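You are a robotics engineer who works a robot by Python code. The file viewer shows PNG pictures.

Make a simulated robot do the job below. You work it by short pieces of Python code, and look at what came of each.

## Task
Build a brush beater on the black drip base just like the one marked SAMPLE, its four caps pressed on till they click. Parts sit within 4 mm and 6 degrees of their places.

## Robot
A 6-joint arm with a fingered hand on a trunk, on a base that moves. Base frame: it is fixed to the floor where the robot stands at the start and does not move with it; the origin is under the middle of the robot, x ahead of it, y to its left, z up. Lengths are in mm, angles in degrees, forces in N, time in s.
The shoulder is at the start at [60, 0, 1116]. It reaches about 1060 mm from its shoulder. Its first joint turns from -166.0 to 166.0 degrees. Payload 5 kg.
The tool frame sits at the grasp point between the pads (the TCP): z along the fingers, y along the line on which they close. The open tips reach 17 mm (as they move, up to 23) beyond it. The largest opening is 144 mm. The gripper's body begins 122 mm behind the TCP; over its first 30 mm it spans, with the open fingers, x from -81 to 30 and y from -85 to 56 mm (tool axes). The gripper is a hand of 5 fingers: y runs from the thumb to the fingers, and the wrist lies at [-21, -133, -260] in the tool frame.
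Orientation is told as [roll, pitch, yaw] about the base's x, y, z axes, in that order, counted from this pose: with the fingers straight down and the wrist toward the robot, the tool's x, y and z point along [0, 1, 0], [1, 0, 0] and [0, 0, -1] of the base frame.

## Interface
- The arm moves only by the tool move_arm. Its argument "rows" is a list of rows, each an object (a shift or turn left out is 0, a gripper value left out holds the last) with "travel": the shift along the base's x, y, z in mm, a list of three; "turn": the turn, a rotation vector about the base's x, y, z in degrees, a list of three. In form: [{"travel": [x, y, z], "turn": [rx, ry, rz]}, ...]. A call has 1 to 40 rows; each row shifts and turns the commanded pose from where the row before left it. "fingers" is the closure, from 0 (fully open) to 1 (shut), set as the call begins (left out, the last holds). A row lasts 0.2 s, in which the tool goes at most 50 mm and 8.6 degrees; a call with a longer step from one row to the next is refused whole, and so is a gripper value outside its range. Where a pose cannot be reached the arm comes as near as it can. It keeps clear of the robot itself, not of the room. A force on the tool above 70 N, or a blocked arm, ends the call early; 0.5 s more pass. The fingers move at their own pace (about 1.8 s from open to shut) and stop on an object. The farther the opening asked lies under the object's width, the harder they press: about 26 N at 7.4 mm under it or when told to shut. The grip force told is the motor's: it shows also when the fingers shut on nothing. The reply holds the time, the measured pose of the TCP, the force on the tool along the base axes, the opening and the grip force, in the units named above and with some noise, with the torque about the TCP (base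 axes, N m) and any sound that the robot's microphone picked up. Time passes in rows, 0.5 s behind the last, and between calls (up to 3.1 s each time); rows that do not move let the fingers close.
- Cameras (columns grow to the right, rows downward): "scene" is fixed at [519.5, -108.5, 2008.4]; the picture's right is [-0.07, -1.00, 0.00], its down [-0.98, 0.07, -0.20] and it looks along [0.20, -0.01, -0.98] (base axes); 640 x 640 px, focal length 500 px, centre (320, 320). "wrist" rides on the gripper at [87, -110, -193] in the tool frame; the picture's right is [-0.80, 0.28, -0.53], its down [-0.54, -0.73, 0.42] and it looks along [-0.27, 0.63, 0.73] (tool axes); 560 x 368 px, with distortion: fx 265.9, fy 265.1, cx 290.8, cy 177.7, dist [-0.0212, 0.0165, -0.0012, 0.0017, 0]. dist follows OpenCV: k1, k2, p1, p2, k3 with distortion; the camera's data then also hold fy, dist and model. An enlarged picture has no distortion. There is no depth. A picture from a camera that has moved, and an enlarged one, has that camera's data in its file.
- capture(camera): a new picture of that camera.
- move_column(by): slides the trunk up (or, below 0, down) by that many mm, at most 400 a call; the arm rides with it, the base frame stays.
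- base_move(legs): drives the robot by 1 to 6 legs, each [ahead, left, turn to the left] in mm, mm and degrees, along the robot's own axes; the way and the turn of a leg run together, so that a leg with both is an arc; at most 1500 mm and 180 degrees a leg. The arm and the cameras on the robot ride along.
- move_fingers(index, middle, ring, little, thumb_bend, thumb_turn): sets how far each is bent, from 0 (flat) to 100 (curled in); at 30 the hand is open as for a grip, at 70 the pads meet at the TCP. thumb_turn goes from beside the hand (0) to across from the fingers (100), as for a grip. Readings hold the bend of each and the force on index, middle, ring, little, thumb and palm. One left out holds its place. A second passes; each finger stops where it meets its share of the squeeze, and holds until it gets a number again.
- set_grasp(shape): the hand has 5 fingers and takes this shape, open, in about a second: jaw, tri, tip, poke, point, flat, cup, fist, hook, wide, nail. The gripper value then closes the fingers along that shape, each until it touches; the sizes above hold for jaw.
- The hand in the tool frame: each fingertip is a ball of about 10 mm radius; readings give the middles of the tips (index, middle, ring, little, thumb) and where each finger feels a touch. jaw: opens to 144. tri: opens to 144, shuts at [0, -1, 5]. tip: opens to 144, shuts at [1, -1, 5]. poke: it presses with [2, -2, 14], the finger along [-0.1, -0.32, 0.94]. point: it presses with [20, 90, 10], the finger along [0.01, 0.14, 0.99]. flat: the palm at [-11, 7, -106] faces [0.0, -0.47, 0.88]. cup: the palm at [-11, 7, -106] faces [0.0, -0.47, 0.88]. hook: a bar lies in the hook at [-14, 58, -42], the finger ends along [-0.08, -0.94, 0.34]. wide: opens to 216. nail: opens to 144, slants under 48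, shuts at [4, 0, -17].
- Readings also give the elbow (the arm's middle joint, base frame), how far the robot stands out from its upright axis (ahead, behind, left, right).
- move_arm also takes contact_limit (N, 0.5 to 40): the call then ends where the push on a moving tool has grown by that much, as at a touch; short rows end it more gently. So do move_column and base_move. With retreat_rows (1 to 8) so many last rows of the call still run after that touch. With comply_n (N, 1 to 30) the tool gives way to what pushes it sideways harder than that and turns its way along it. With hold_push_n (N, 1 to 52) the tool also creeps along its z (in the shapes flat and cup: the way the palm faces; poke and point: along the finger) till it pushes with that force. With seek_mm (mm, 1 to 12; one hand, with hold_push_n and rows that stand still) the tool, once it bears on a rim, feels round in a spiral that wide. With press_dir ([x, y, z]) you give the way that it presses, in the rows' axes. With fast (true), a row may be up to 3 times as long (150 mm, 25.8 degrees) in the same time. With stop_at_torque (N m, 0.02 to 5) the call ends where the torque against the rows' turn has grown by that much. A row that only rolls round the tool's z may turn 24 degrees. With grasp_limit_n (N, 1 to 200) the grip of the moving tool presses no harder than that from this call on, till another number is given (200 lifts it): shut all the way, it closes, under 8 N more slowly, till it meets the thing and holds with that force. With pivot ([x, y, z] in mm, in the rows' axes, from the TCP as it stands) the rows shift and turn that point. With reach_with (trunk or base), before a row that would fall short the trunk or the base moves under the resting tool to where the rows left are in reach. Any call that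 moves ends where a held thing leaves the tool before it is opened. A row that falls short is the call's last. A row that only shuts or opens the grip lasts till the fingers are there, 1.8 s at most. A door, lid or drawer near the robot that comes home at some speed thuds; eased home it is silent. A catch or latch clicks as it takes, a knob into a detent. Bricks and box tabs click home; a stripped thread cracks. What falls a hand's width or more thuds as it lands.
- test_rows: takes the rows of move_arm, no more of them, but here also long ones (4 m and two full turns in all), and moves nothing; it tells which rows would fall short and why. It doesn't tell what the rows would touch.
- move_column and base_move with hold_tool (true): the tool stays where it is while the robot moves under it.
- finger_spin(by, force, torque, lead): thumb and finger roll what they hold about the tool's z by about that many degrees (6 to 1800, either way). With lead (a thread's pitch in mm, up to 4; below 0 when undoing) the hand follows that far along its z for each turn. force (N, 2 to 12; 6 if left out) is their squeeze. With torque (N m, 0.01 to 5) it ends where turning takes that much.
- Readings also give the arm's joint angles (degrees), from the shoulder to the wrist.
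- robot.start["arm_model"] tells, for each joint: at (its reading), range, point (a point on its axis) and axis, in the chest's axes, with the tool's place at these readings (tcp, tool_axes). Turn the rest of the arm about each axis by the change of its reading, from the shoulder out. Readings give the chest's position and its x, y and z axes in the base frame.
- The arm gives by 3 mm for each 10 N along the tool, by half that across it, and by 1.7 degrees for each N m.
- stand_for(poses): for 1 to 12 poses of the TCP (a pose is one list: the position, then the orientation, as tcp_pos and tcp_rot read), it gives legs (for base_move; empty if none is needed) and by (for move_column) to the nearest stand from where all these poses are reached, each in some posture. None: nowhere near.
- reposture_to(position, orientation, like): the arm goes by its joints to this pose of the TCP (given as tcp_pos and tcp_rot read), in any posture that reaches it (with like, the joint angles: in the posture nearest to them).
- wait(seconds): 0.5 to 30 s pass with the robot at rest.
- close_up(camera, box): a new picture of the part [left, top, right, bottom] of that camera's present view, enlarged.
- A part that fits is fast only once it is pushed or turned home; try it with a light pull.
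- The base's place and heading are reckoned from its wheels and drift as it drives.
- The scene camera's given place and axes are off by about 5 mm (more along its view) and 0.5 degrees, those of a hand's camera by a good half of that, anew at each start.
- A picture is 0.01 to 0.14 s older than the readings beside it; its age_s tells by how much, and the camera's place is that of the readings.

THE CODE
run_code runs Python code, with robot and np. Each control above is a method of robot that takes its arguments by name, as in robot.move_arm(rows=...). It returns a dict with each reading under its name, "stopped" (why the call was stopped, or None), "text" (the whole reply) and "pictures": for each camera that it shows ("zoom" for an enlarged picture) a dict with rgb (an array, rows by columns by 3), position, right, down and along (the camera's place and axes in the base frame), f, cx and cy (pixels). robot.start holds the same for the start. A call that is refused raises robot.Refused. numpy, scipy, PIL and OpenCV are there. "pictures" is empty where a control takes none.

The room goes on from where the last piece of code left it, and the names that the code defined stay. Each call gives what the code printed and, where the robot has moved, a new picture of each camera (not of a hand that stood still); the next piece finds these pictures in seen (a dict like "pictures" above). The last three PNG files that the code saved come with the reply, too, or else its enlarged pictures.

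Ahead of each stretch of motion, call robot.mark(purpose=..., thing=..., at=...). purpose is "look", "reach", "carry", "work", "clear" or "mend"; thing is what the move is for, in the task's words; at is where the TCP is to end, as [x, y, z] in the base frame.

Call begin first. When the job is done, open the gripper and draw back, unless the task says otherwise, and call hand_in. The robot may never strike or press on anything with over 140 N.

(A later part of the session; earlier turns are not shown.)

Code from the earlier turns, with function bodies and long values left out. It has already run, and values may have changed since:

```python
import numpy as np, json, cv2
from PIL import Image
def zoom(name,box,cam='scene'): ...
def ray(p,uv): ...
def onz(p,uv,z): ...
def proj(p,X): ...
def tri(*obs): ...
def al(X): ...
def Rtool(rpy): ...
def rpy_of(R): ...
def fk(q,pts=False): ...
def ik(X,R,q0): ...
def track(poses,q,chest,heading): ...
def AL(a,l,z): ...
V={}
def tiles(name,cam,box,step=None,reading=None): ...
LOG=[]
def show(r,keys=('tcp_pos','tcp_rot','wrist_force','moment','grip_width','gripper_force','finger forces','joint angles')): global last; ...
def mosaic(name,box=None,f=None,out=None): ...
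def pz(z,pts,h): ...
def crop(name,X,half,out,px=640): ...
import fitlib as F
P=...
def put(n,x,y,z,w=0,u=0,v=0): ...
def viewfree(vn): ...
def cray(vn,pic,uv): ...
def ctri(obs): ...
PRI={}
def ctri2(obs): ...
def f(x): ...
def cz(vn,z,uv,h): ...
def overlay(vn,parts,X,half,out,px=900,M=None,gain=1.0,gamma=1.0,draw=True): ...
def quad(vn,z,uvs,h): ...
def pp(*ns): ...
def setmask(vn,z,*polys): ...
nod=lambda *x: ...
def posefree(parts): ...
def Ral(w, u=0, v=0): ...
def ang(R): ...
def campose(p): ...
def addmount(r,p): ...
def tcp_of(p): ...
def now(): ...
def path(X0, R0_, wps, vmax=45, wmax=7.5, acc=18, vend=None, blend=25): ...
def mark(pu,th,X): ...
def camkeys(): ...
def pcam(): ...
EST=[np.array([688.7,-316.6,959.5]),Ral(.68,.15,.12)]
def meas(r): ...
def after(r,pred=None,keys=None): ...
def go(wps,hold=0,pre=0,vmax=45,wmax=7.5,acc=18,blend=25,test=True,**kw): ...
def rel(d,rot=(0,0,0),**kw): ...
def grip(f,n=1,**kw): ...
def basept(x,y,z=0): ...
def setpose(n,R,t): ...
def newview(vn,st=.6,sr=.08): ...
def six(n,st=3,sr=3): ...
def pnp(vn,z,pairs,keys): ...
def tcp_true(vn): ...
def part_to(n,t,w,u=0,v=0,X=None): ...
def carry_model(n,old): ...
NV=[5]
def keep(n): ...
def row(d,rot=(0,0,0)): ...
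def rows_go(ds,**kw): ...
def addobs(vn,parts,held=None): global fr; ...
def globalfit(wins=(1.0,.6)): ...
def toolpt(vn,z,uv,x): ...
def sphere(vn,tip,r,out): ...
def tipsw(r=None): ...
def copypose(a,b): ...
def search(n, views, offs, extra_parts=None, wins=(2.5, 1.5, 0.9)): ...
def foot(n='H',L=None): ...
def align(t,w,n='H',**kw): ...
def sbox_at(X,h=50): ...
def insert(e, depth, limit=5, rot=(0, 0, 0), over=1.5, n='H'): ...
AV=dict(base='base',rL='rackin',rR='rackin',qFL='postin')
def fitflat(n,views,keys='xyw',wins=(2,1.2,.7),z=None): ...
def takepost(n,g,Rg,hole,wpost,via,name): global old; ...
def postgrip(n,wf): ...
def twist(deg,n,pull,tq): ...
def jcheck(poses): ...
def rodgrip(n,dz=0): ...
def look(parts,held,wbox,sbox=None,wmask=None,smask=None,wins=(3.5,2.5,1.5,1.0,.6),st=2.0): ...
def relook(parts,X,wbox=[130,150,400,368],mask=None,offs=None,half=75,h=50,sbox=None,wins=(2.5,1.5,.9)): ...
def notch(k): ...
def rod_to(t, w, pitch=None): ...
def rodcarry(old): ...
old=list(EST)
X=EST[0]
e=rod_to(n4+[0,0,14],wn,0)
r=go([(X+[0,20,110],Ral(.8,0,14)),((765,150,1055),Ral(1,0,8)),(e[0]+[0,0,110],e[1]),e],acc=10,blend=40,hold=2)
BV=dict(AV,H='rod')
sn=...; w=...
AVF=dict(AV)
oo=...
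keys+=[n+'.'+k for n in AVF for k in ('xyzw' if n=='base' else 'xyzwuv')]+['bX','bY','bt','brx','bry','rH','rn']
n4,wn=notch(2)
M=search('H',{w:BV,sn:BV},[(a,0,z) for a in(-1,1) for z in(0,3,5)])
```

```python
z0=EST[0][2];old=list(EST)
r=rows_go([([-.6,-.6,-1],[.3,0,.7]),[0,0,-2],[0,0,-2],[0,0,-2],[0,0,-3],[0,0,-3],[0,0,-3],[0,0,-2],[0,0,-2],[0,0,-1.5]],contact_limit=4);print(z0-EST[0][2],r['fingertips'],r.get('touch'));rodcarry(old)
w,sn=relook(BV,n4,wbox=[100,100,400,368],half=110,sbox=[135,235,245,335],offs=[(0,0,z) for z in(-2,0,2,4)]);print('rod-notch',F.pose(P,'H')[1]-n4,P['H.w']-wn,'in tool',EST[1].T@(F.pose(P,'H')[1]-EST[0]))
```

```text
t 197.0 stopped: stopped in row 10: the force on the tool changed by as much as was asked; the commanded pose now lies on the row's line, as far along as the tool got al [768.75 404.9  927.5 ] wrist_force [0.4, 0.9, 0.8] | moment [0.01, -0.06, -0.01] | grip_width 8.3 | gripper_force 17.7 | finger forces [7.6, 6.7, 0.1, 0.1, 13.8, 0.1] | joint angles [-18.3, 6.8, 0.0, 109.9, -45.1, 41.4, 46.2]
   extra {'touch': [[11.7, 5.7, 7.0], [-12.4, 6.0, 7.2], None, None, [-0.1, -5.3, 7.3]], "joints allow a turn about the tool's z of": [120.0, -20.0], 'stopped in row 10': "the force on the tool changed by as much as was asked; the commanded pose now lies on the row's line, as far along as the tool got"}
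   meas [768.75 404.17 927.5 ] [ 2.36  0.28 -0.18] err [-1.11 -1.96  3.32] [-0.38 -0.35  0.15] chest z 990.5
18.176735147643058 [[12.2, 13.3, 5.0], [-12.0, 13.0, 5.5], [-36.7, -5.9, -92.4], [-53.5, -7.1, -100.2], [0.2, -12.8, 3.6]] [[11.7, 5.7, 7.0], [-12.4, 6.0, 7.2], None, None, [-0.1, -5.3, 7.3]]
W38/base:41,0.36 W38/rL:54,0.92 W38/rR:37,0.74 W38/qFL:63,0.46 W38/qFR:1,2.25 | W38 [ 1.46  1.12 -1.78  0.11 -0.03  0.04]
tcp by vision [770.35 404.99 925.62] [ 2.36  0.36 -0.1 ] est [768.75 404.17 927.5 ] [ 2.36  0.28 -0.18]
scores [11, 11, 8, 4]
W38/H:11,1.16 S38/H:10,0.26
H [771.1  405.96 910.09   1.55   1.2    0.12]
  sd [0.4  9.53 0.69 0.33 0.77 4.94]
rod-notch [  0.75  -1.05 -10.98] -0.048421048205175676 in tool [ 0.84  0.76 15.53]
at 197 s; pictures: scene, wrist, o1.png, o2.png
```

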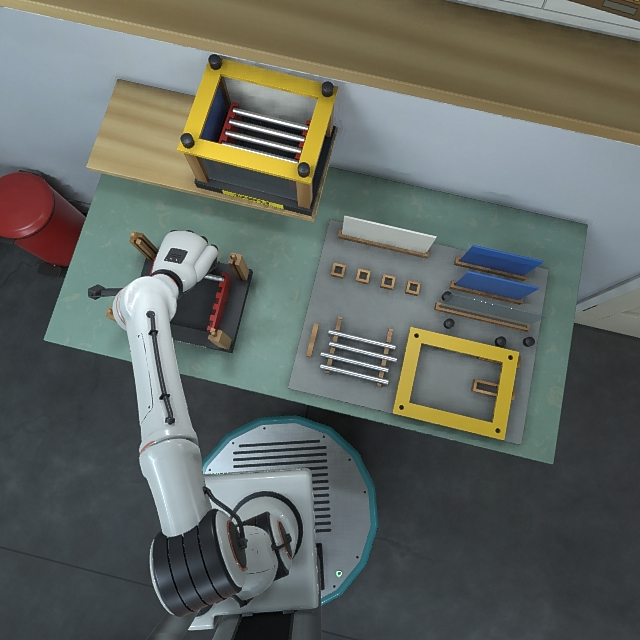

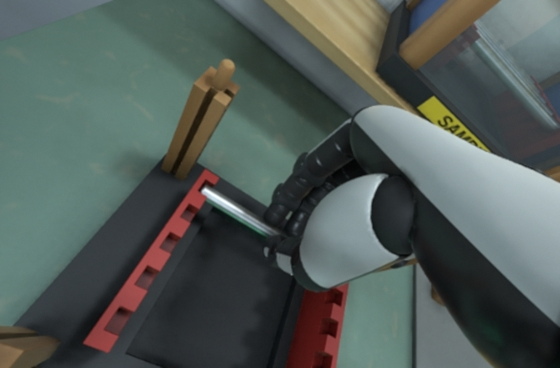

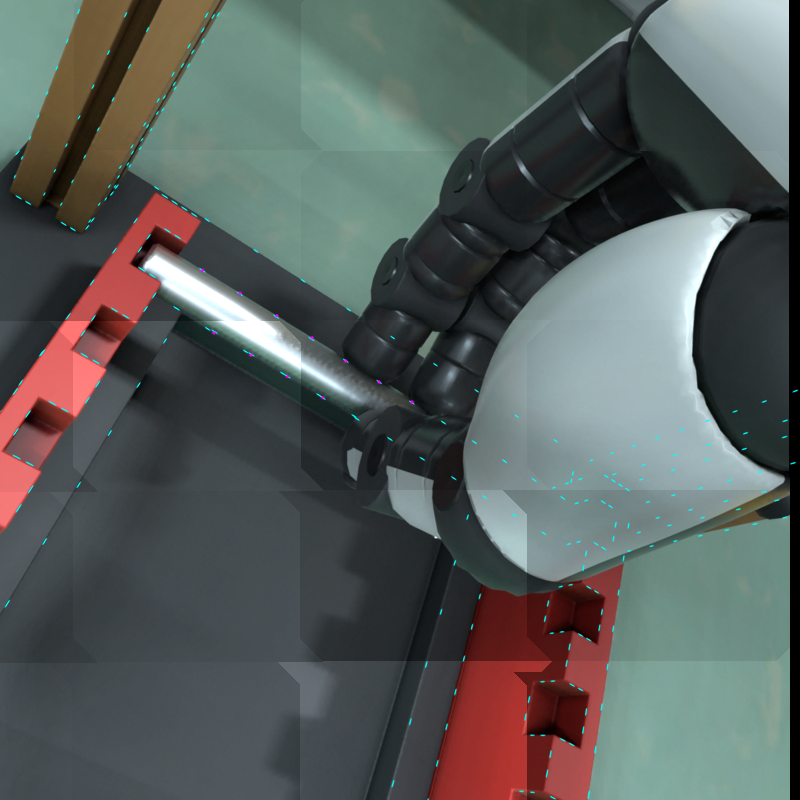

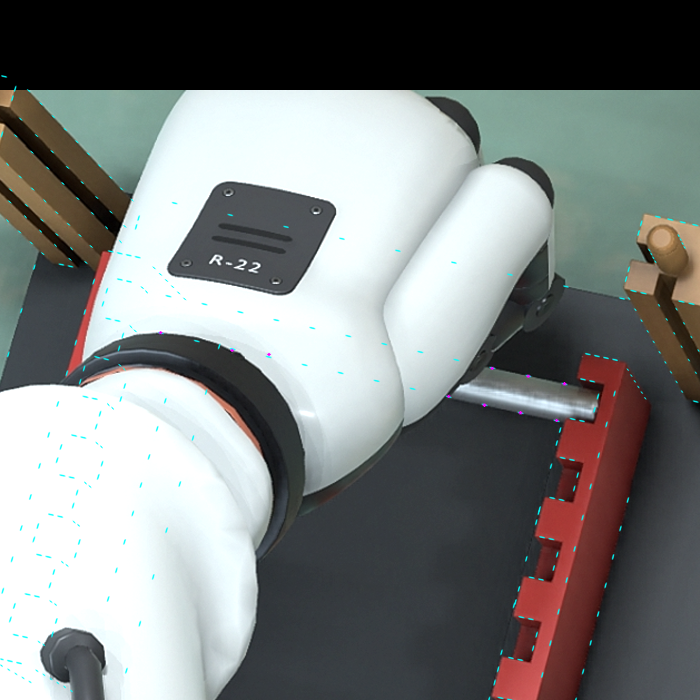

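```python
PITCH=18
def rodgrip(n):
    return np.array([P[n+'.x']+3.0,P[n+'.y']-.4,P[n+'.z']+11.2]),Ral(P[n+'.w'],0,PITCH)
def torod(n,name,left,open_=.885):
    mark('clear','rod',EST[0]+[0,0,110])
    grip(open_)
    g,Rg=rodgrip(n);mark('reach',name,g);X=EST[0]
    go([(X+[0,0,118],EST[1]),((760,200,1045),Ral(1,0,8)),(g+[10,20,90],Rg),(g+[0,0,14],Rg)],acc=13,blend=35,hold=1,fingers=.915);print(last['fingertips'])
    w,sn,M=look(dict(h2='hold',h1='hold',white='long'),[],[[100,0,400,368],[300,0,480,110]],None,V['W4']['mask'])
    RV={k:'rod' for k in left}
    for k in left: fitflat(k,{w:RV},wins=(2.5,1.5,1,.7))
    overlay(w,RV,g+[0,20,0],80,'o1',700);tiles(sn,'scene',[135,235,245,335]);overlay(sn,AV,basept(0,0,45),110,'o2',800,draw=False)
torod('d3','second rod',['d3','d2','d1','d0'])
```

```text
t 198.3 stopped: None al [769.72 406.15 926.9 ] wrist_force [-0.2, -0.2, -0.2] | moment [0.03, 0.01, -0.02] | grip_width 17.1 | gripper_force 0.1 | finger forces [0.0, 0.0, 0.1, 0.0, 0.1, 0.0] | joint angles [-18.4, 6.8, 0.0, 110.0, -45.1, 41.4, 46.3]
   extra {'mean force': [0.36, 0.28, 0.41], "joints allow a turn about the tool's z of": [120.0, -20.0]}
   meas [769.1  405.87 926.77] [ 2.36  0.34 -0.16] err [-1.25  0.89  1.15] [-0.02 -0.06  0.01] chest z 990.5
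   tips [[12.0, 17.4, 5.8], [-12.1, 17.6, 4.9], [-36.0, -8.6, -85.3], [-51.4, -9.7, -93.9], [0.6, -19.0, 3.2]]
t 202.7 stopped: None al [725.51  -3.81 890.1 ] wrist_force [0.8, 0.1, 0.1] | moment [-0.01, -0.02, 0.01] | grip_width 13.2 | gripper_force 0.0 | finger forces [0.1, 0.0, 0.1, 0.0, 0.1, 0.0] | joint angles [34.7, 3.8, 0.0, 114.7, -5.3, 50.8, -35.4]
   extra {"joints allow a turn about the tool's z of": [150.0, -100.0]}
   meas [725.95  -4.51 889.95] [-0.03  0.13 18.11] err [-1.58 -0.08 -2.12] [ 0.08  0.11 -0.16] chest z 990.2
[[12.2, 15.2, 5.7], [-12.2, 15.5, 4.6], [-35.6, -9.7, -78.2], [-52.3, -11.5, -88.0], [1.0, -18.3, 4.3]]
W39/h2:52,0.25 W39/h1:46,0.33 W39/white:18,0.45 | W39 [ 1.51 -0.02 -0.56 -0.02 -0.01 -0.08]
tcp by vision [727.79  -5.38 889.28] [-0.12  0.17 18.21] est [725.95  -4.51 889.95] [-0.03  0.13 18.11]
W39/d3:19,0.39 d3 [723.69  -3.86 866.87   0.49   0.     0.  ]
W39/d2:32,0.39 d2 [696.62 -12.9  866.88  -0.08   0.     0.  ]
W39/d1:38,0.13 d1 [668.87   0.8  866.88   0.14   0.     0.  ]
W39/d0:38,0.34 d0 [642.39  -5.82 866.88   0.45   0.     0.  ]
at 203 s; pictures: scene, wrist, o1.png, o2.png
```

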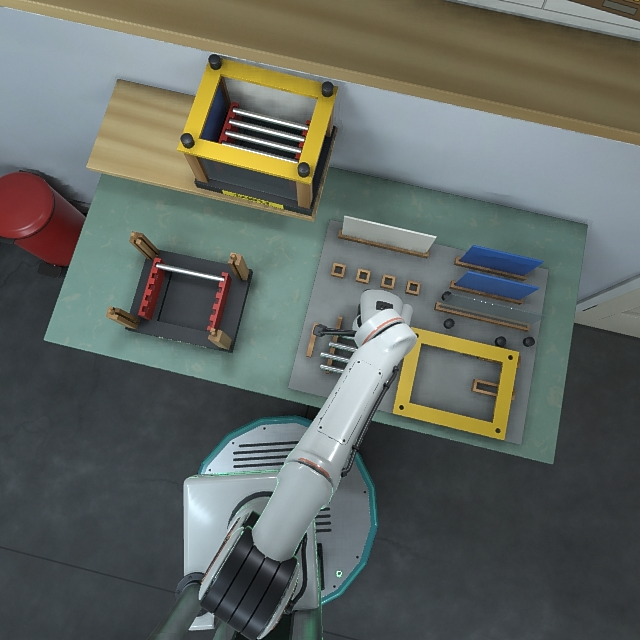

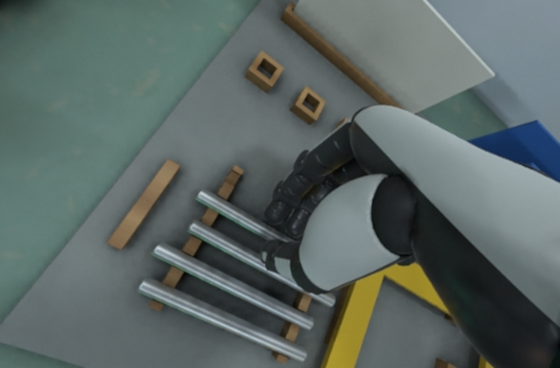

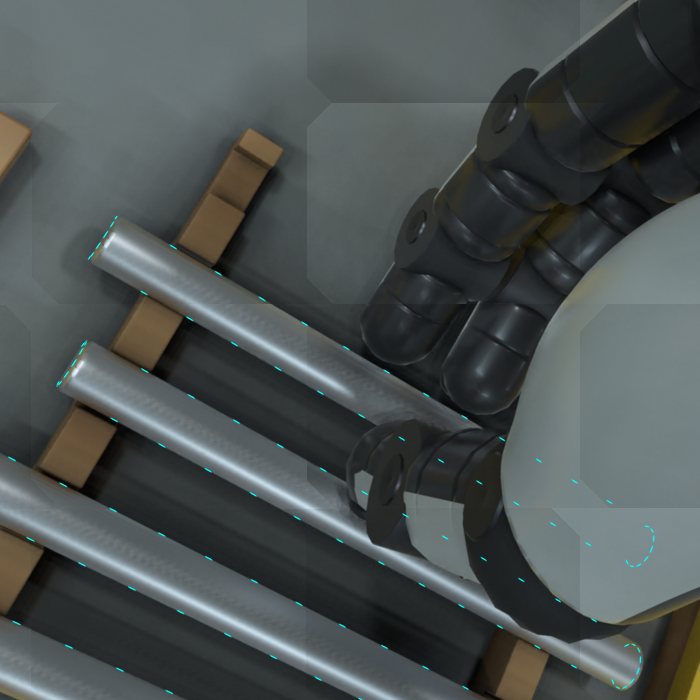

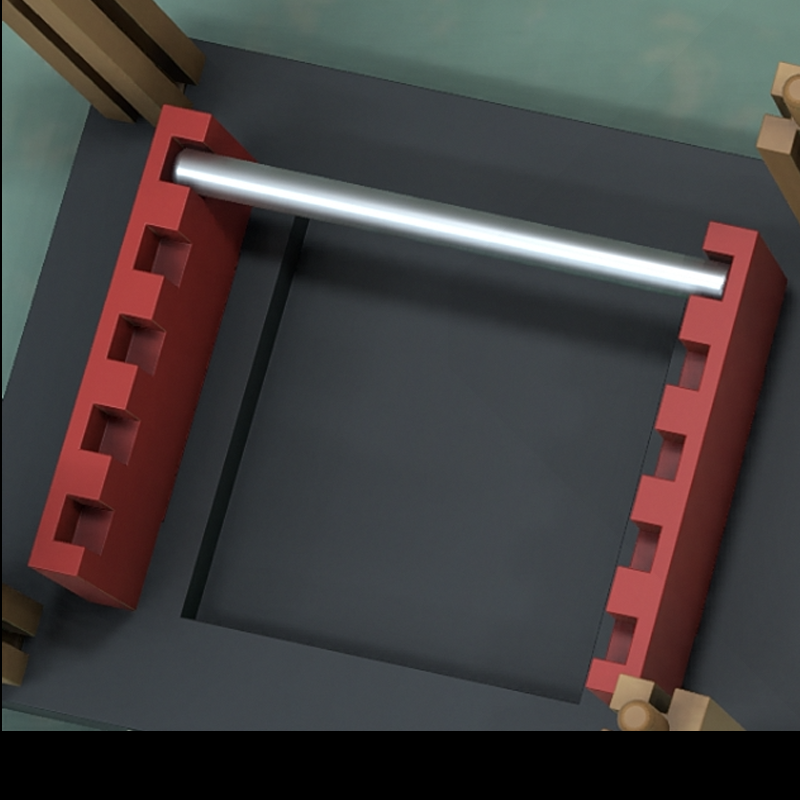

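```python
def rodgrip(n):
    return np.array([P[n+'.x']+4.2,P[n+'.y']-.4,P[n+'.z']+10.8]),Ral(P[n+'.w'],0,PITCH)
def fitrod(w,sn,parts):
    # tilt and height come from the grip; the pictures give x, y and yaw
    RH,tH=F.pose(P,'H');t=EST[1].T@(tH-EST[0]);t[2]=11.8;P['H.z']=(EST[0]+EST[1]@t)[2]
    p0=[P['H.'+k] for k in F.POSE];best=None
    oc={vn:{k:v for k,v in parts.items() if k!='H'} for vn in(w,sn)};o={w:dict(H='rod'),sn:dict(H='rod')}
    for da,dl in [(0,0),(1.5,0),(-1.5,0),(0,2),(0,-2)]:
        put('H',*p0);P['H.x']+=da;P['H.y']+=dl;six('H',3,2);PRI['H.u']=(p0[4],.3)
        for win in (2,1.3,.8):
            M=F.measure(P,V,o,win,occl=oc);F.solve(P,V,M,['H.x','H.y','H.w','H.u'],PRI,it=3,c=win*1.5)
        sc=sum(np.exp(-(F.resid(P,V,m)/1.5)**2).sum() for m in M)
        if best is None or sc>best[0]: best=(sc,[P['H.'+k] for k in F.POSE],M)
    put('H',*best[1]);print(F.report(P,V,best[2]));pp('H');return best[2]
def takerod(n,k,name,pitch=-6):
    global w,sn,nk,wn
    g,Rg=rodgrip(n)
    r=go([(g+[0,0,7],Rg),(g+[0,0,-1.5],Rg)],acc=4,blend=2,contact_limit=7);print(r['fingertips'],r.get('touch'))
    r=grip(1.0,n=2,grasp_limit_n=18);tc=r.get('touch');print(tc)
    assert tc[4] and (tc[0] or tc[1]) and tc[4][2]-r['fingertips'][4][2]<5, 'poor grip'
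    nk,wn=notch(k);mark('carry',name,nk+[0,0,8])
    Xg=EST[0]+[1.5,0,0];put('H',*(Xg+EST[1]@[(EST[1].T@(F.pose(P,n)[1]-Xg))[0],0,11.8]),P[n+'.w']);EST[0]=Xg
    old=list(EST);X=EST[0];e=rod_to(nk+[0,0,10.5],wn,pitch)
    r=go([(X+[0,0,30],EST[1]),((max(X[0],735),40,1000),Ral(.8,0,14)),((760,170,1055),Ral(1,0,8)),(e[0]+[0,0,112],e[1]),e],acc=9,blend=30,hold=2);rodcarry(old);print(r['fingertips'],r.get('touch'))
    old=list(EST);w,sn,M=look(AV,[],[100,100,400,368],[135,235,245,335],V['W4']['mask']);rodcarry(old)
    M=fitrod(w,sn,AV);print('rod-notch',F.pose(P,'H')[1]-nk,P['H.w']-wn,'in tool',EST[1].T@(F.pose(P,'H')[1]-EST[0]))
    overlay(w,dict(AV,H='rod'),nk+[0,45,8],55,'o1',800,M,1.3);overlay(sn,dict(AV,H='rod'),nk+[0,-50,8],50,'o2',700,M,1.3)
takerod('d3',1,'second rod')
```

```text
t 204.0 stopped: None al [727.26  -3.04 880.4 ] wrist_force [1.5, -0.2, 2.2] | moment [0.06, 0.03, 0.01] | grip_width 12.1 | gripper_force 0.2 | finger forces [0.0, 0.1, 0.0, 0.0, 3.6, 0.0] | joint angles [34.7, 4.5, 0.0, 115.5, -4.0, 49.0, -36.3]
   extra {'touch': [None, None, None, None, [4.1, -19.8, 14.5]], "joints allow a turn about the tool's z of": [160.0, -100.0]}
   meas [726.57  -3.89 879.85] [ 0.65 -0.01 17.9 ] err [-1.31  0.37  3.68] [ 0.04 -0.1   0.16] chest z 990.2
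[[12.2, 15.2, 5.7], [-12.2, 15.5, 4.6], [-35.6, -9.7, -78.2], [-52.3, -11.5, -88.0], [0.2, -16.5, 3.3]] [None, None, None, None, [4.1, -19.8, 14.5]]
t 205.3 stopped: None al [727.81  -4.44 879.5 ] wrist_force [1.9, 1.5, 4.0] | moment [0.0, 0.0, 0.05] | grip_width 8.6 | gripper_force 17.6 | finger forces [7.1, 7.9, 0.0, 0.0, 15.5, 0.0] | joint angles [34.7, 4.4, 0.0, 115.6, -3.9, 48.8, -36.4]
   extra {'mean force': [1.18, -0.13, 2.31], 'touch': [[12.2, 6.7, 7.3], [-14.1, 6.2, 6.2], None, None, [0.9, -5.9, 7.0]], "joints allow a turn about the tool's z of": [160.0, -100.0]}
   meas [727.3   -4.38 879.95] [ 0.7  -0.09 17.87] err [ 0.73 -0.49  0.1 ] [-0.07 -0.03  0.05] chest z 990.3
   tips [[11.9, 12.7, 5.6], [-13.0, 13.5, 4.7], [-35.3, -9.4, -87.6], [-51.2, -10.0, -96.5], [-0.5, -13.9, 3.9]]
[[12.2, 6.7, 7.3], [-14.1, 6.2, 6.2], None, None, [0.9, -5.9, 7.0]]
t 206.6 stopped: stopped in row 4: the held thing left the tool; the commanded pose is now the measured one al [728.08   0.68 911.  ] wrist_force [0.1, 0.8, -0.6] | moment [-0.01, 0.0, -0.02] | grip_width 0.0 | gripper_force 11.9 | finger forces [0.0, 0.1, 0.0, 0.1, 0.0, 0.0] | joint angles [34.2, 2.1, 0.0, 113.8, -5.7, 53.2, -36.3]
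   extra {"joints allow a turn about the tool's z of": [150.0, -100.0], 'stopped in row 4': 'the held thing left the tool; the commanded pose is now the measured one'}
   meas [727.4    0.2  910.91] [ 0.69 -0.   17.42] err [ -15.74 -405.63  -32.37] [-0.38 23.41 -1.07] chest z 990.2
[[13.6, 9.0, 5.8], [-12.1, 7.6, 5.9], [-35.6, -10.1, -78.9], [-52.6, -11.9, -88.4], [0.3, -9.7, 4.7]] None
 | W40 [0. 0. 0. 0. 0. 0.]
tcp by vision [726.61  -0.24 910.84] [ 0.71 -0.   17.53] est [727.4    0.2  910.91] [ 0.69 -0.   17.42]
W40/H:10,0.67
H [724.17  -3.27 899.59   0.18   0.03   0.  ]
rod-notch [ -20.19 -409.45  -21.45] -1.4097917491682437 in tool [-3.04  1.03 11.46]
at 207 s; pictures: scene, wrist, o1.png, o2.png
```

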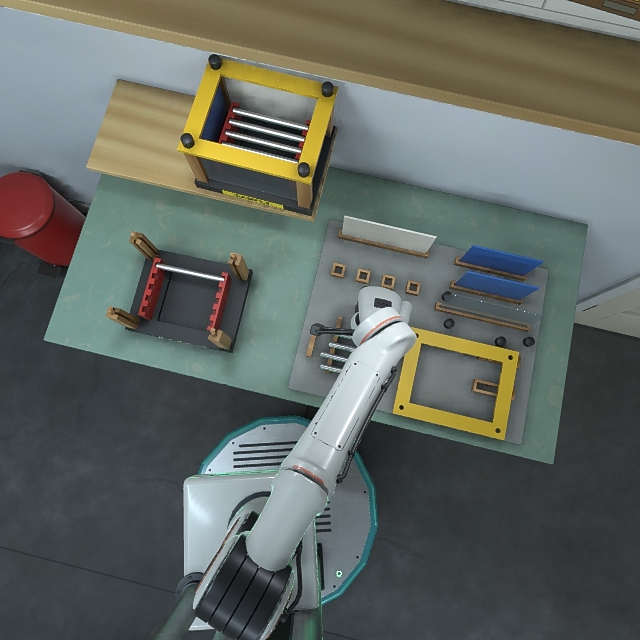

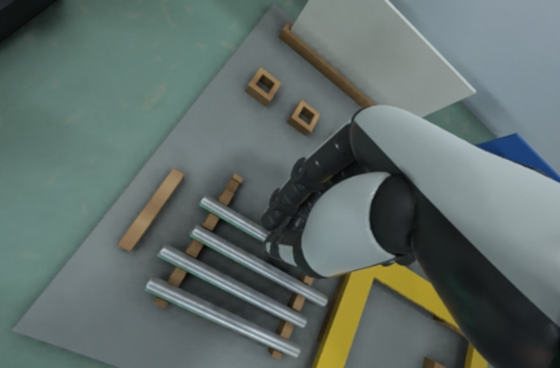

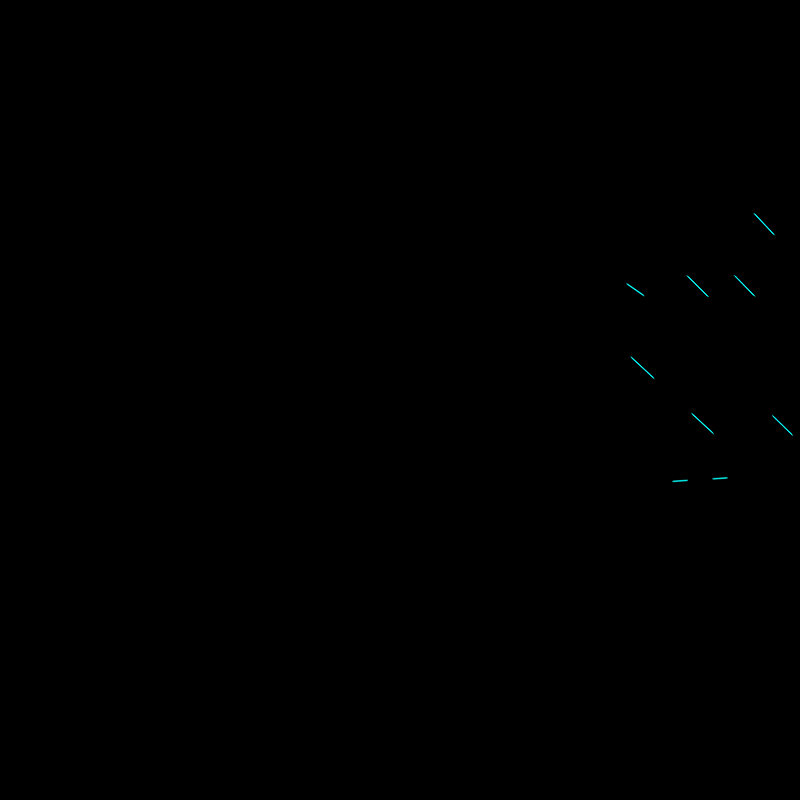

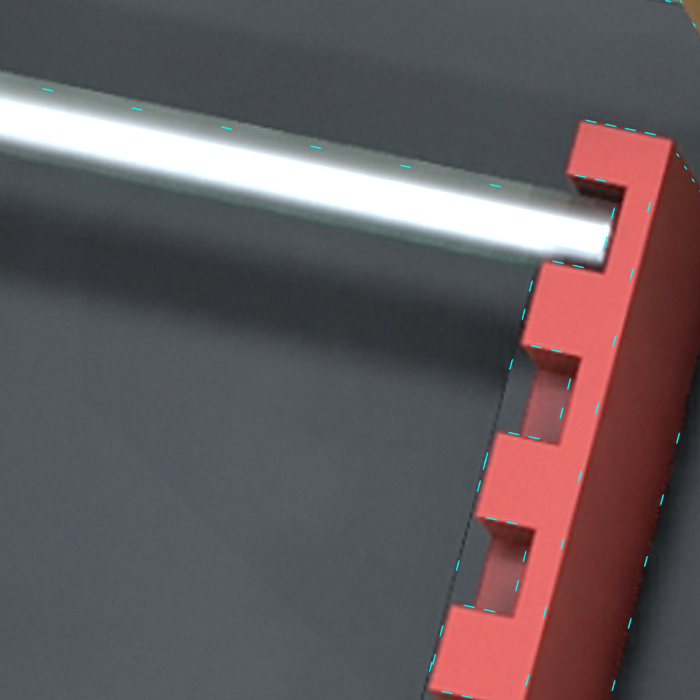

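```python
w,sn,M=look(dict(h2='hold',h1='hold',white='long'),[],[[100,0,400,368],[300,0,480,110]],None,V['W4']['mask'])
left=['d3','d2','d1','d0'];RV={k:'rod' for k in left}
for k in left: fitflat(k,{w:RV},wins=(3,2,1.2,.7))
overlay(w,RV,(700,10,870),90,'o1',900)
print([ (round(l_['time_s'],1),[k for k in l_ if 'sound' in k or 'heard' in k]) for l_ in LOG[-3:]],LOG[-1]['text'][:400])
```

```text
W41/h2:52,0.14 W41/h1:46,0.21 W41/white:27,0.40 | W41 [ 2.41  0.56 -0.94  0.05 -0.01 -0.07]
tcp by vision [728.86   0.36 909.86] [ 0.65  0.05 17.52] est [726.61  -0.24 910.84] [ 0.71 -0.   17.53]
W41/d3:19,0.23 d3 [724.26  -4.82 866.87   0.39   0.     0.  ]
W41/d2:31,0.31 d2 [696.15 -13.89 866.88   0.4    0.     0.  ]
W41/d1:37,0.15 d1 [668.89  -0.23 866.88   0.16   0.     0.  ]
W41/d0:36,0.42 d0 [642.36  -5.82 866.88   0.47   0.     0.  ]
[(204.0, []), (205.3, []), (206.6, [])] time_s: 206.6
tcp_pos: [694.2, -219.5, 911.0]
tcp_rot: [0.2, 17.3, -16.9]
wrist_force: [0.1, 0.8, -0.6]
moment: [-0.01, 0.0, -0.02]
grip_width: 0.0
gripper_force: 11.9
shape: tri
bend: [70.0, 70.0, 95.0, 96.0, 70.0, 100.0]
finger forces: [0.0, 0.1, 0.0, 0.1, 0.0, 0.0]
fingertips: [[13.6, 9.0, 5.8], [-12.1, 7.6, 5.9], [-35.6, -10.1, -78.9], [-52.6, -11.9, -88.4], [0.3, -9.7, 4.7]]
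joint angles: [34
at 207 s; pictures: o1.png
```

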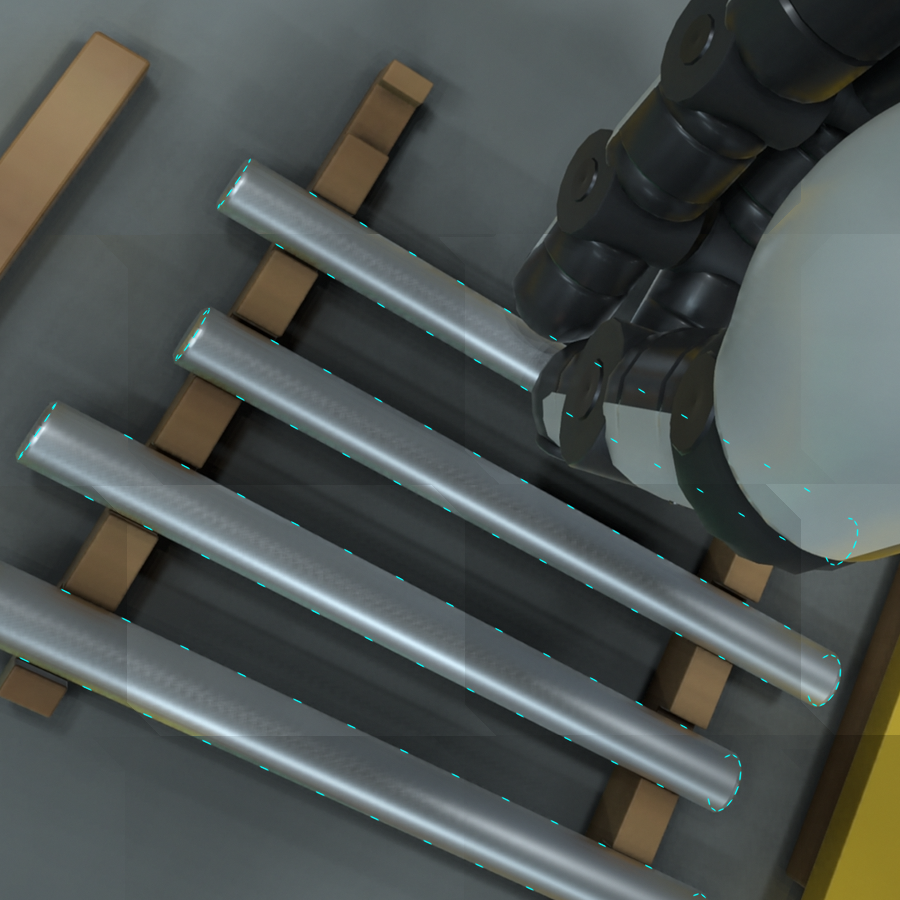

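```python
import inspect
pp('d0','d1','d2','d3','d4');print(EST[0],ang(EST[1]),PITCH);print(tipsw())
c=robot.capture(camera='wrist')['pictures']['wrist'];Image.fromarray(c['rgb']).resize((1120,736),Image.LANCZOS).save('a.png')
c=robot.capture(camera='scene')['pictures']['scene'];Image.fromarray(c['rgb']).resize((1280,1280),Image.LANCZOS).save('b.png')
```

```text
d0 [642.36  -5.82 866.88   0.47   0.     0.  ]
d1 [668.89  -0.23 866.88   0.16   0.     0.  ]
d2 [696.15 -13.89 866.88   0.4    0.     0.  ]
d3 [724.26  -4.82 866.87   0.39   0.     0.  ]
d4 [752.67  -4.05 866.88   0.5    0.     0.  ]
[728.86   0.36 909.86] [ 0.65  0.05 17.52] 18
[[734.86  14.77 899.18]
 [733.77 -10.94 899.39]
 [717.5    1.26 905.8 ]]
at 207 s; pictures: a.png, b.png
```

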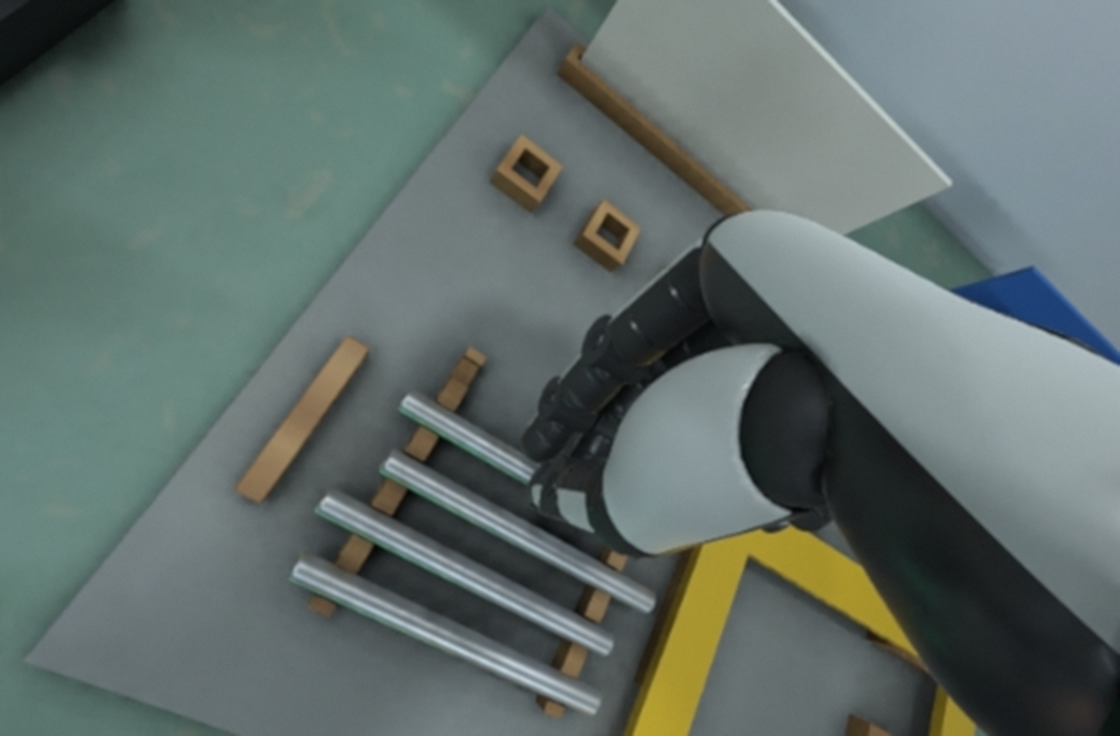

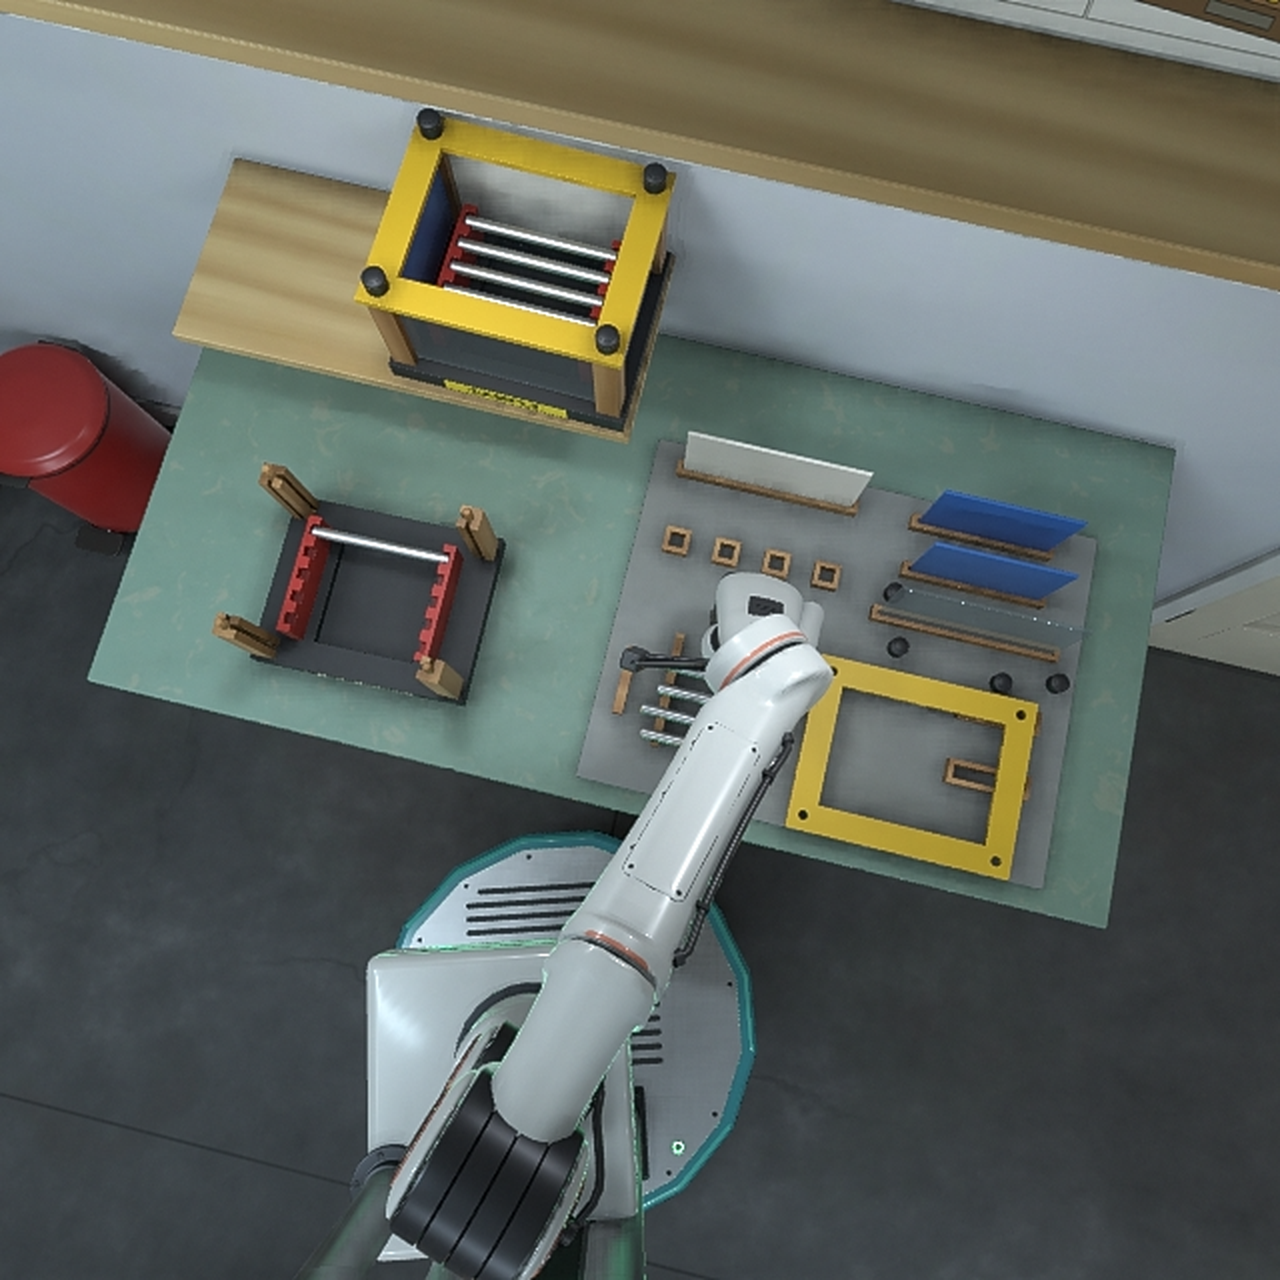

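```python
w,sn,M=look(dict(h2='hold',h1='hold',white='long'),[],[[100,0,400,368],[300,0,480,110]],None,V['W4']['mask'])
RV={k:'rod' for k in ['d3','d2','d1','d0']}
for k in RV: fitflat(k,{w:RV},wins=(2.5,1.5,1,.7))
overlay(w,RV,np.array([700,10,867]),100,'o1',900)
print(meas(last))
```

```text
W42/h2:53,0.17 W42/h1:46,0.20 W42/white:27,0.39 | W42 [ 2.41  0.56 -0.93  0.05 -0.01 -0.07]
tcp by vision [728.86   0.36 909.87] [ 0.65  0.05 17.52] est [728.86   0.36 909.86] [ 0.65  0.05 17.52]
W42/d3:19,0.28 d3 [724.26  -4.83 866.87   0.39   0.     0.  ]
W42/d2:31,0.32 d2 [696.15 -13.89 866.88   0.4    0.     0.  ]
W42/d1:37,0.10 d1 [668.88  -0.24 866.88   0.16   0.     0.  ]
W42/d0:37,0.34 d0 [642.35  -6.02 866.88   0.46   0.     0.  ]
(array([727.3 ,   0.18, 910.93]), array([[-0.01,  0.95, -0.3 ],
       [ 1.  ,  0.01, -0.  ],
       [ 0.  , -0.3 , -0.95]]))
at 207 s; pictures: o1.png
```

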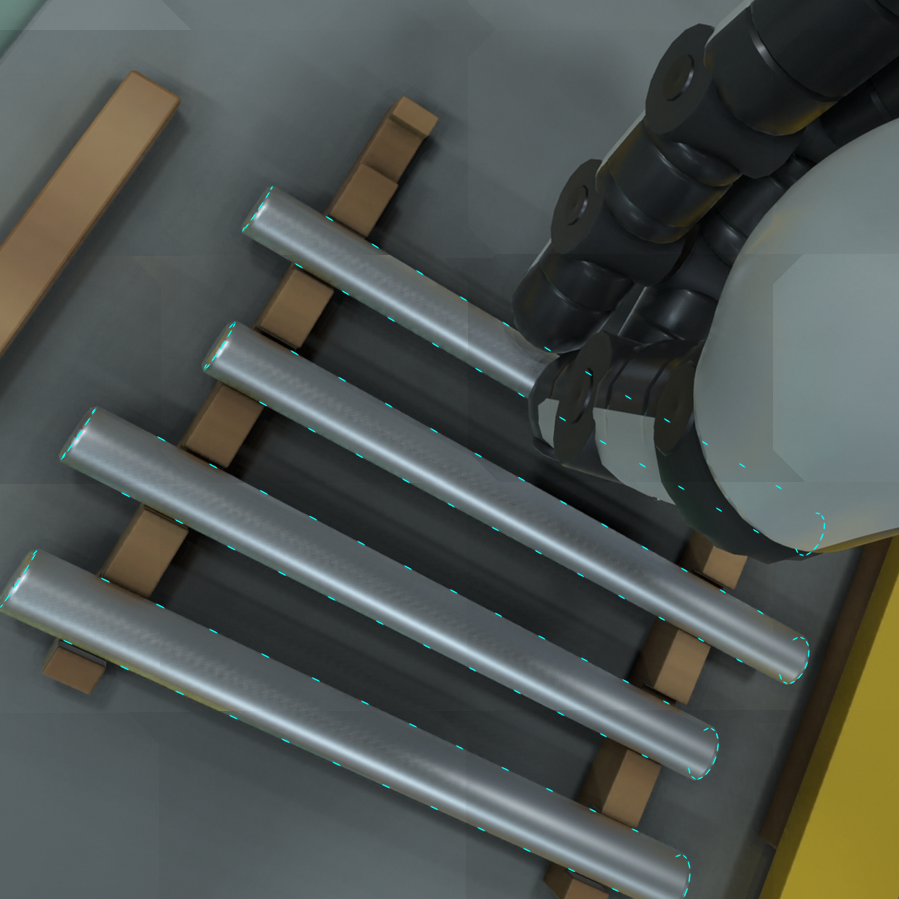

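```python
PITCH=15
g=np.array([728.0,P['d3.y']-.4,877.7]);Rg=Ral(P['d3.w'],0,PITCH)
mark('mend','rod',g)
r=go([(g+[0,0,14],Rg),(g+[0,0,6],Rg),(g+[0,0,-3],Rg)],acc=4,blend=2,contact_limit=9,fingers=.915);print(r['fingertips'],r.get('touch'));print(tipsw())
```

```text
t 208.8 stopped: None al [727.65  -4.91 880.6 ] wrist_force [2.5, 1.0, 7.7] | moment [0.08, 0.07, 0.0] | grip_width 10.9 | gripper_force 0.0 | finger forces [1.2, 0.1, 0.0, 0.0, 9.2, 0.0] | joint angles [35.5, 2.7, 0.0, 118.2, -0.3, 44.6, -37.2]
   extra {'touch': [[7.2, 18.0, 17.1], None, None, None, [3.1, -16.9, 9.8]], "joints allow a turn about the tool's z of": [170.0, -100.0]}
   meas [727.54  -5.68 879.4 ] [ 0.12  0.06 14.84] err [-0.46 -0.45  4.7 ] [-0.01 -0.16 -0.27] chest z 990.3
[[13.0, 14.8, 6.5], [-12.0, 15.3, 5.9], [-35.6, -10.1, -78.9], [-50.9, -12.2, -87.6], [-0.2, -16.1, 3.5]] [[7.2, 18.0, 17.1], None, None, None, [3.1, -16.9, 9.8]]
[[739.59   8.07 866.81]
 [740.28 -16.93 867.22]
 [710.52  -5.2  877.6 ]]
at 209 s; pictures: scene, wrist
```

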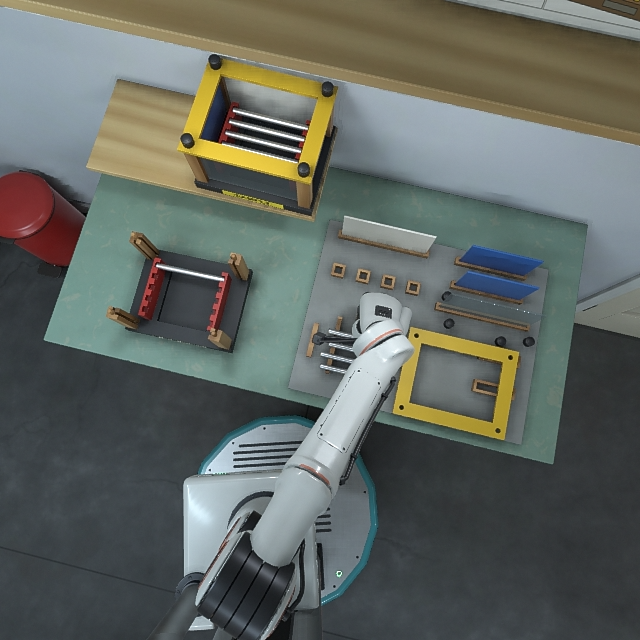

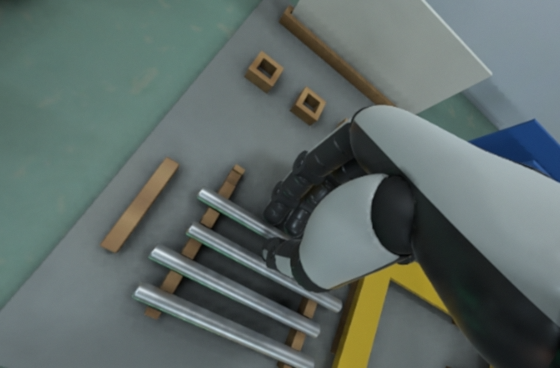

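```python
sv=list(EST)
w,sn,M=look(dict(h2='hold',h1='hold',white='long'),[],[[100,0,400,368],[300,0,480,110]],None,V['W4']['mask'])
for k in RV: fitflat(k,{w:RV},wins=(2.5,1.5,1,.7))
overlay(w,RV,np.array([715,10,867]),60,'o1',900,gain=1.5);print(tipsw())
```

```text
W43/h2:52,0.23 W43/h1:46,0.25 W43/white:18,0.56 | W43 [ 1.75  0.58  0.16  0.05 -0.   -0.03]
tcp by vision [729.15  -5.71 878.28] [ 0.02  0.14 14.88] est [727.54  -5.68 879.4 ] [ 0.12  0.06 14.84]
W43/d3:19,0.48 d3 [725.2   -4.73 866.87   0.4    0.     0.  ]
W43/d2:32,0.40 d2 [696.16 -13.68 866.88   0.32   0.     0.  ]
W43/d1:37,0.15 d1 [669.01   0.09 866.88   0.09   0.     0.  ]
W43/d0:32,0.27 d0 [642.46  -5.38 866.88   0.38   0.     0.  ]
[[741.21   8.02 865.7 ]
 [741.85 -16.98 866.09]
 [712.12  -5.21 876.5 ]]
at 209 s; pictures: o1.png
```

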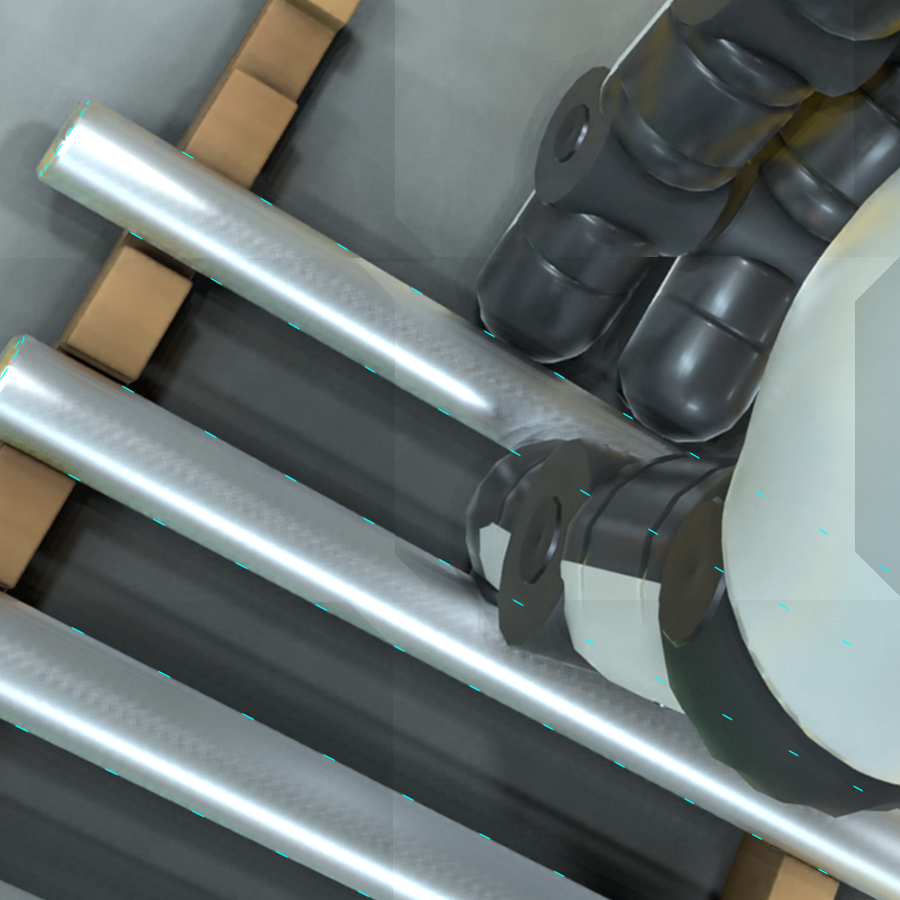

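```python
r=grip(1.0,n=2,grasp_limit_n=16);print(r.get('touch'));print(tipsw())
```

```text
t 210.1 stopped: None al [727.27  -4.72 878.8 ] wrist_force [0.8, -0.1, 5.6] | moment [0.05, 0.01, 0.01] | grip_width 7.9 | gripper_force 16.0 | finger forces [7.7, 8.2, 0.0, 0.0, 17.4, 0.1] | joint angles [35.4, 2.6, 0.0, 118.4, -0.2, 44.3, -37.3]
   extra {'mean force': [2.03, -0.42, 6.9], 'touch': [[12.1, 5.8, 6.7], [-12.2, 5.8, 6.6], None, None, [1.1, -6.1, 5.3]], "joints allow a turn about the tool's z of": [170.0, -100.0]}
   meas [726.85  -5.1  878.9 ] [ 0.21  0.08 14.73] err [-2.3   0.62  0.62] [-0.01 -0.15  0.19] chest z 990.2
   tips [[11.8, 12.6, 5.3], [-12.1, 13.1, 5.2], [-35.0, -9.0, -88.3], [-50.8, -9.4, -96.0], [0.2, -14.3, 4.4]]
[[12.1, 5.8, 6.7], [-12.2, 5.8, 6.6], None, None, [1.1, -6.1, 5.3]]
[[737.08   7.46 868.06]
 [737.67 -16.44 867.97]
 [711.33  -4.24 875.74]]
at 210 s; pictures: scene, wrist
```

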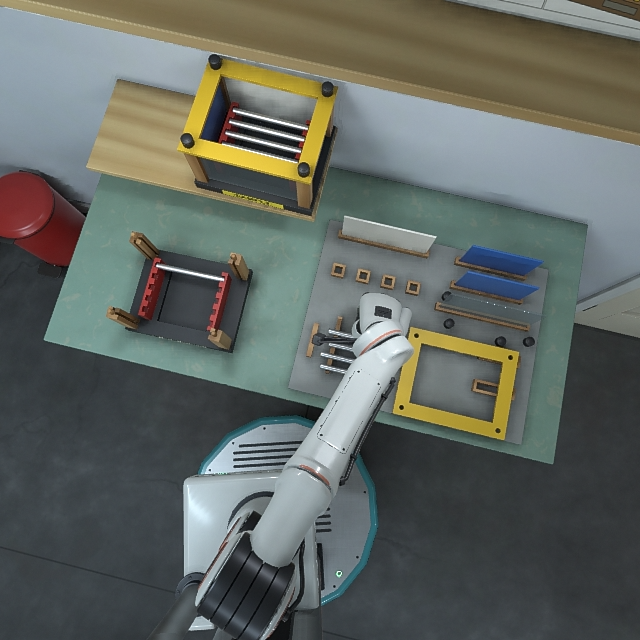

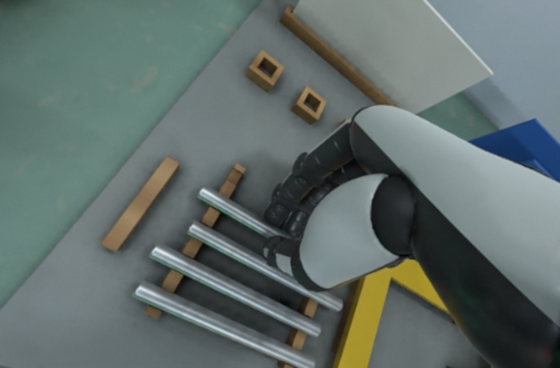

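```python
def carryrod(n,k,name,pitch=-6,dz=10.5):
    global w,sn,nk,wn
    nk,wn=notch(k);mark('carry',name,nk+[0,0,8])
    Xg=EST[0]+[1.5,0,-1];put('H',*(Xg+EST[1]@[(EST[1].T@(F.pose(P,n)[1]-Xg))[0],-.3,11.8]),P[n+'.w']);EST[0]=Xg
    old=list(EST);X=EST[0];e=rod_to(nk+[0,0,dz+2],wn,pitch)
    r=go([(X+[0,0,32],EST[1]),((max(X[0],735),40,1002),Ral(.8,0,12)),((760,170,1057),Ral(1,0,8)),(e[0]+[0,0,112],e[1]),e],acc=9,blend=30,hold=2);rodcarry(old);print(r['fingertips'],r.get('touch'))
    if r['stopped']: print(r['text']);return
    old=list(EST);w,sn,M=look(AV,[],[100,100,400,368],[135,235,245,335],V['W4']['mask']);rodcarry(old)
    M=fitrod(w,sn,AV);print('rod-notch',F.pose(P,'H')[1]-nk,P['H.w']-wn,'in tool',EST[1].T@(F.pose(P,'H')[1]-EST[0]))
    overlay(w,dict(AV,H='rod'),nk+[0,45,8],55,'o1',800,M,1.3);overlay(sn,dict(AV,H='rod'),nk+[0,-50,8],50,'o2',700,M,1.3)
print(P['rP'],AV)
carryrod('d3',1,'rod')
```

```text
26.011312937999673 {'base': 'base', 'rL': 'rackin', 'rR': 'rackin', 'qFL': 'postin', 'qFR': 'postin', 'qNL': 'postin', 'qNR': 'postin'}
t 215.1 stopped: None al [743.31 406.06 941.2 ] wrist_force [1.1, 0.3, -0.8] | moment [0.04, 0.01, -0.01] | grip_width 8.8 | gripper_force 15.9 | finger forces [6.8, 6.7, 0.0, 0.0, 13.9, 0.0] | joint angles [-22.7, 1.1, 0.0, 116.5, -56.9, 41.6, 59.6]
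   extra {'mean force': [0.15, 0.19, -0.44], 'touch': [[12.0, 6.0, 6.8], [-11.8, 5.8, 6.9], None, None, [-0.1, -5.9, 5.7]], "joints allow a turn about the tool's z of": [190.0, -20.0]}
   meas [743.27 406.78 940.9 ] [ 1.81  0.04 -5.66] err [-0.16  1.02 -4.42] [-0.35  0.33  0.36] chest z 989.9
[[11.8, 12.6, 5.3], [-12.1, 13.1, 5.2], [-35.6, -6.0, -92.8], [-53.4, -7.7, -100.7], [-0.1, -14.7, 3.0]] [[12.0, 6.0, 6.8], [-11.8, 5.8, 6.9], None, None, [-0.1, -5.9, 5.7]]
W44/base:48,0.68 W44/rL:73,1.10 W44/rR:38,0.51 W44/qFL:65,0.36 W44/qNL:2,2.00 | W44 [ 0.54 -0.61 -0.46 -0.1   0.06 -0.09]
tcp by vision [743.47 406.36 940.15] [ 1.74 -0.01 -5.47] est [743.27 406.78 940.9 ] [ 1.81  0.04 -5.66]
W44/H:17,0.67 S44/H:19,0.68
H [744.21 407.05 928.37   1.53  -0.45   0.  ]
rod-notch [-0.14  0.87  7.33] -0.06786298897083887 in tool [ 0.7  -0.36 11.79]
at 215 s; pictures: scene, wrist, o1.png, o2.png
```

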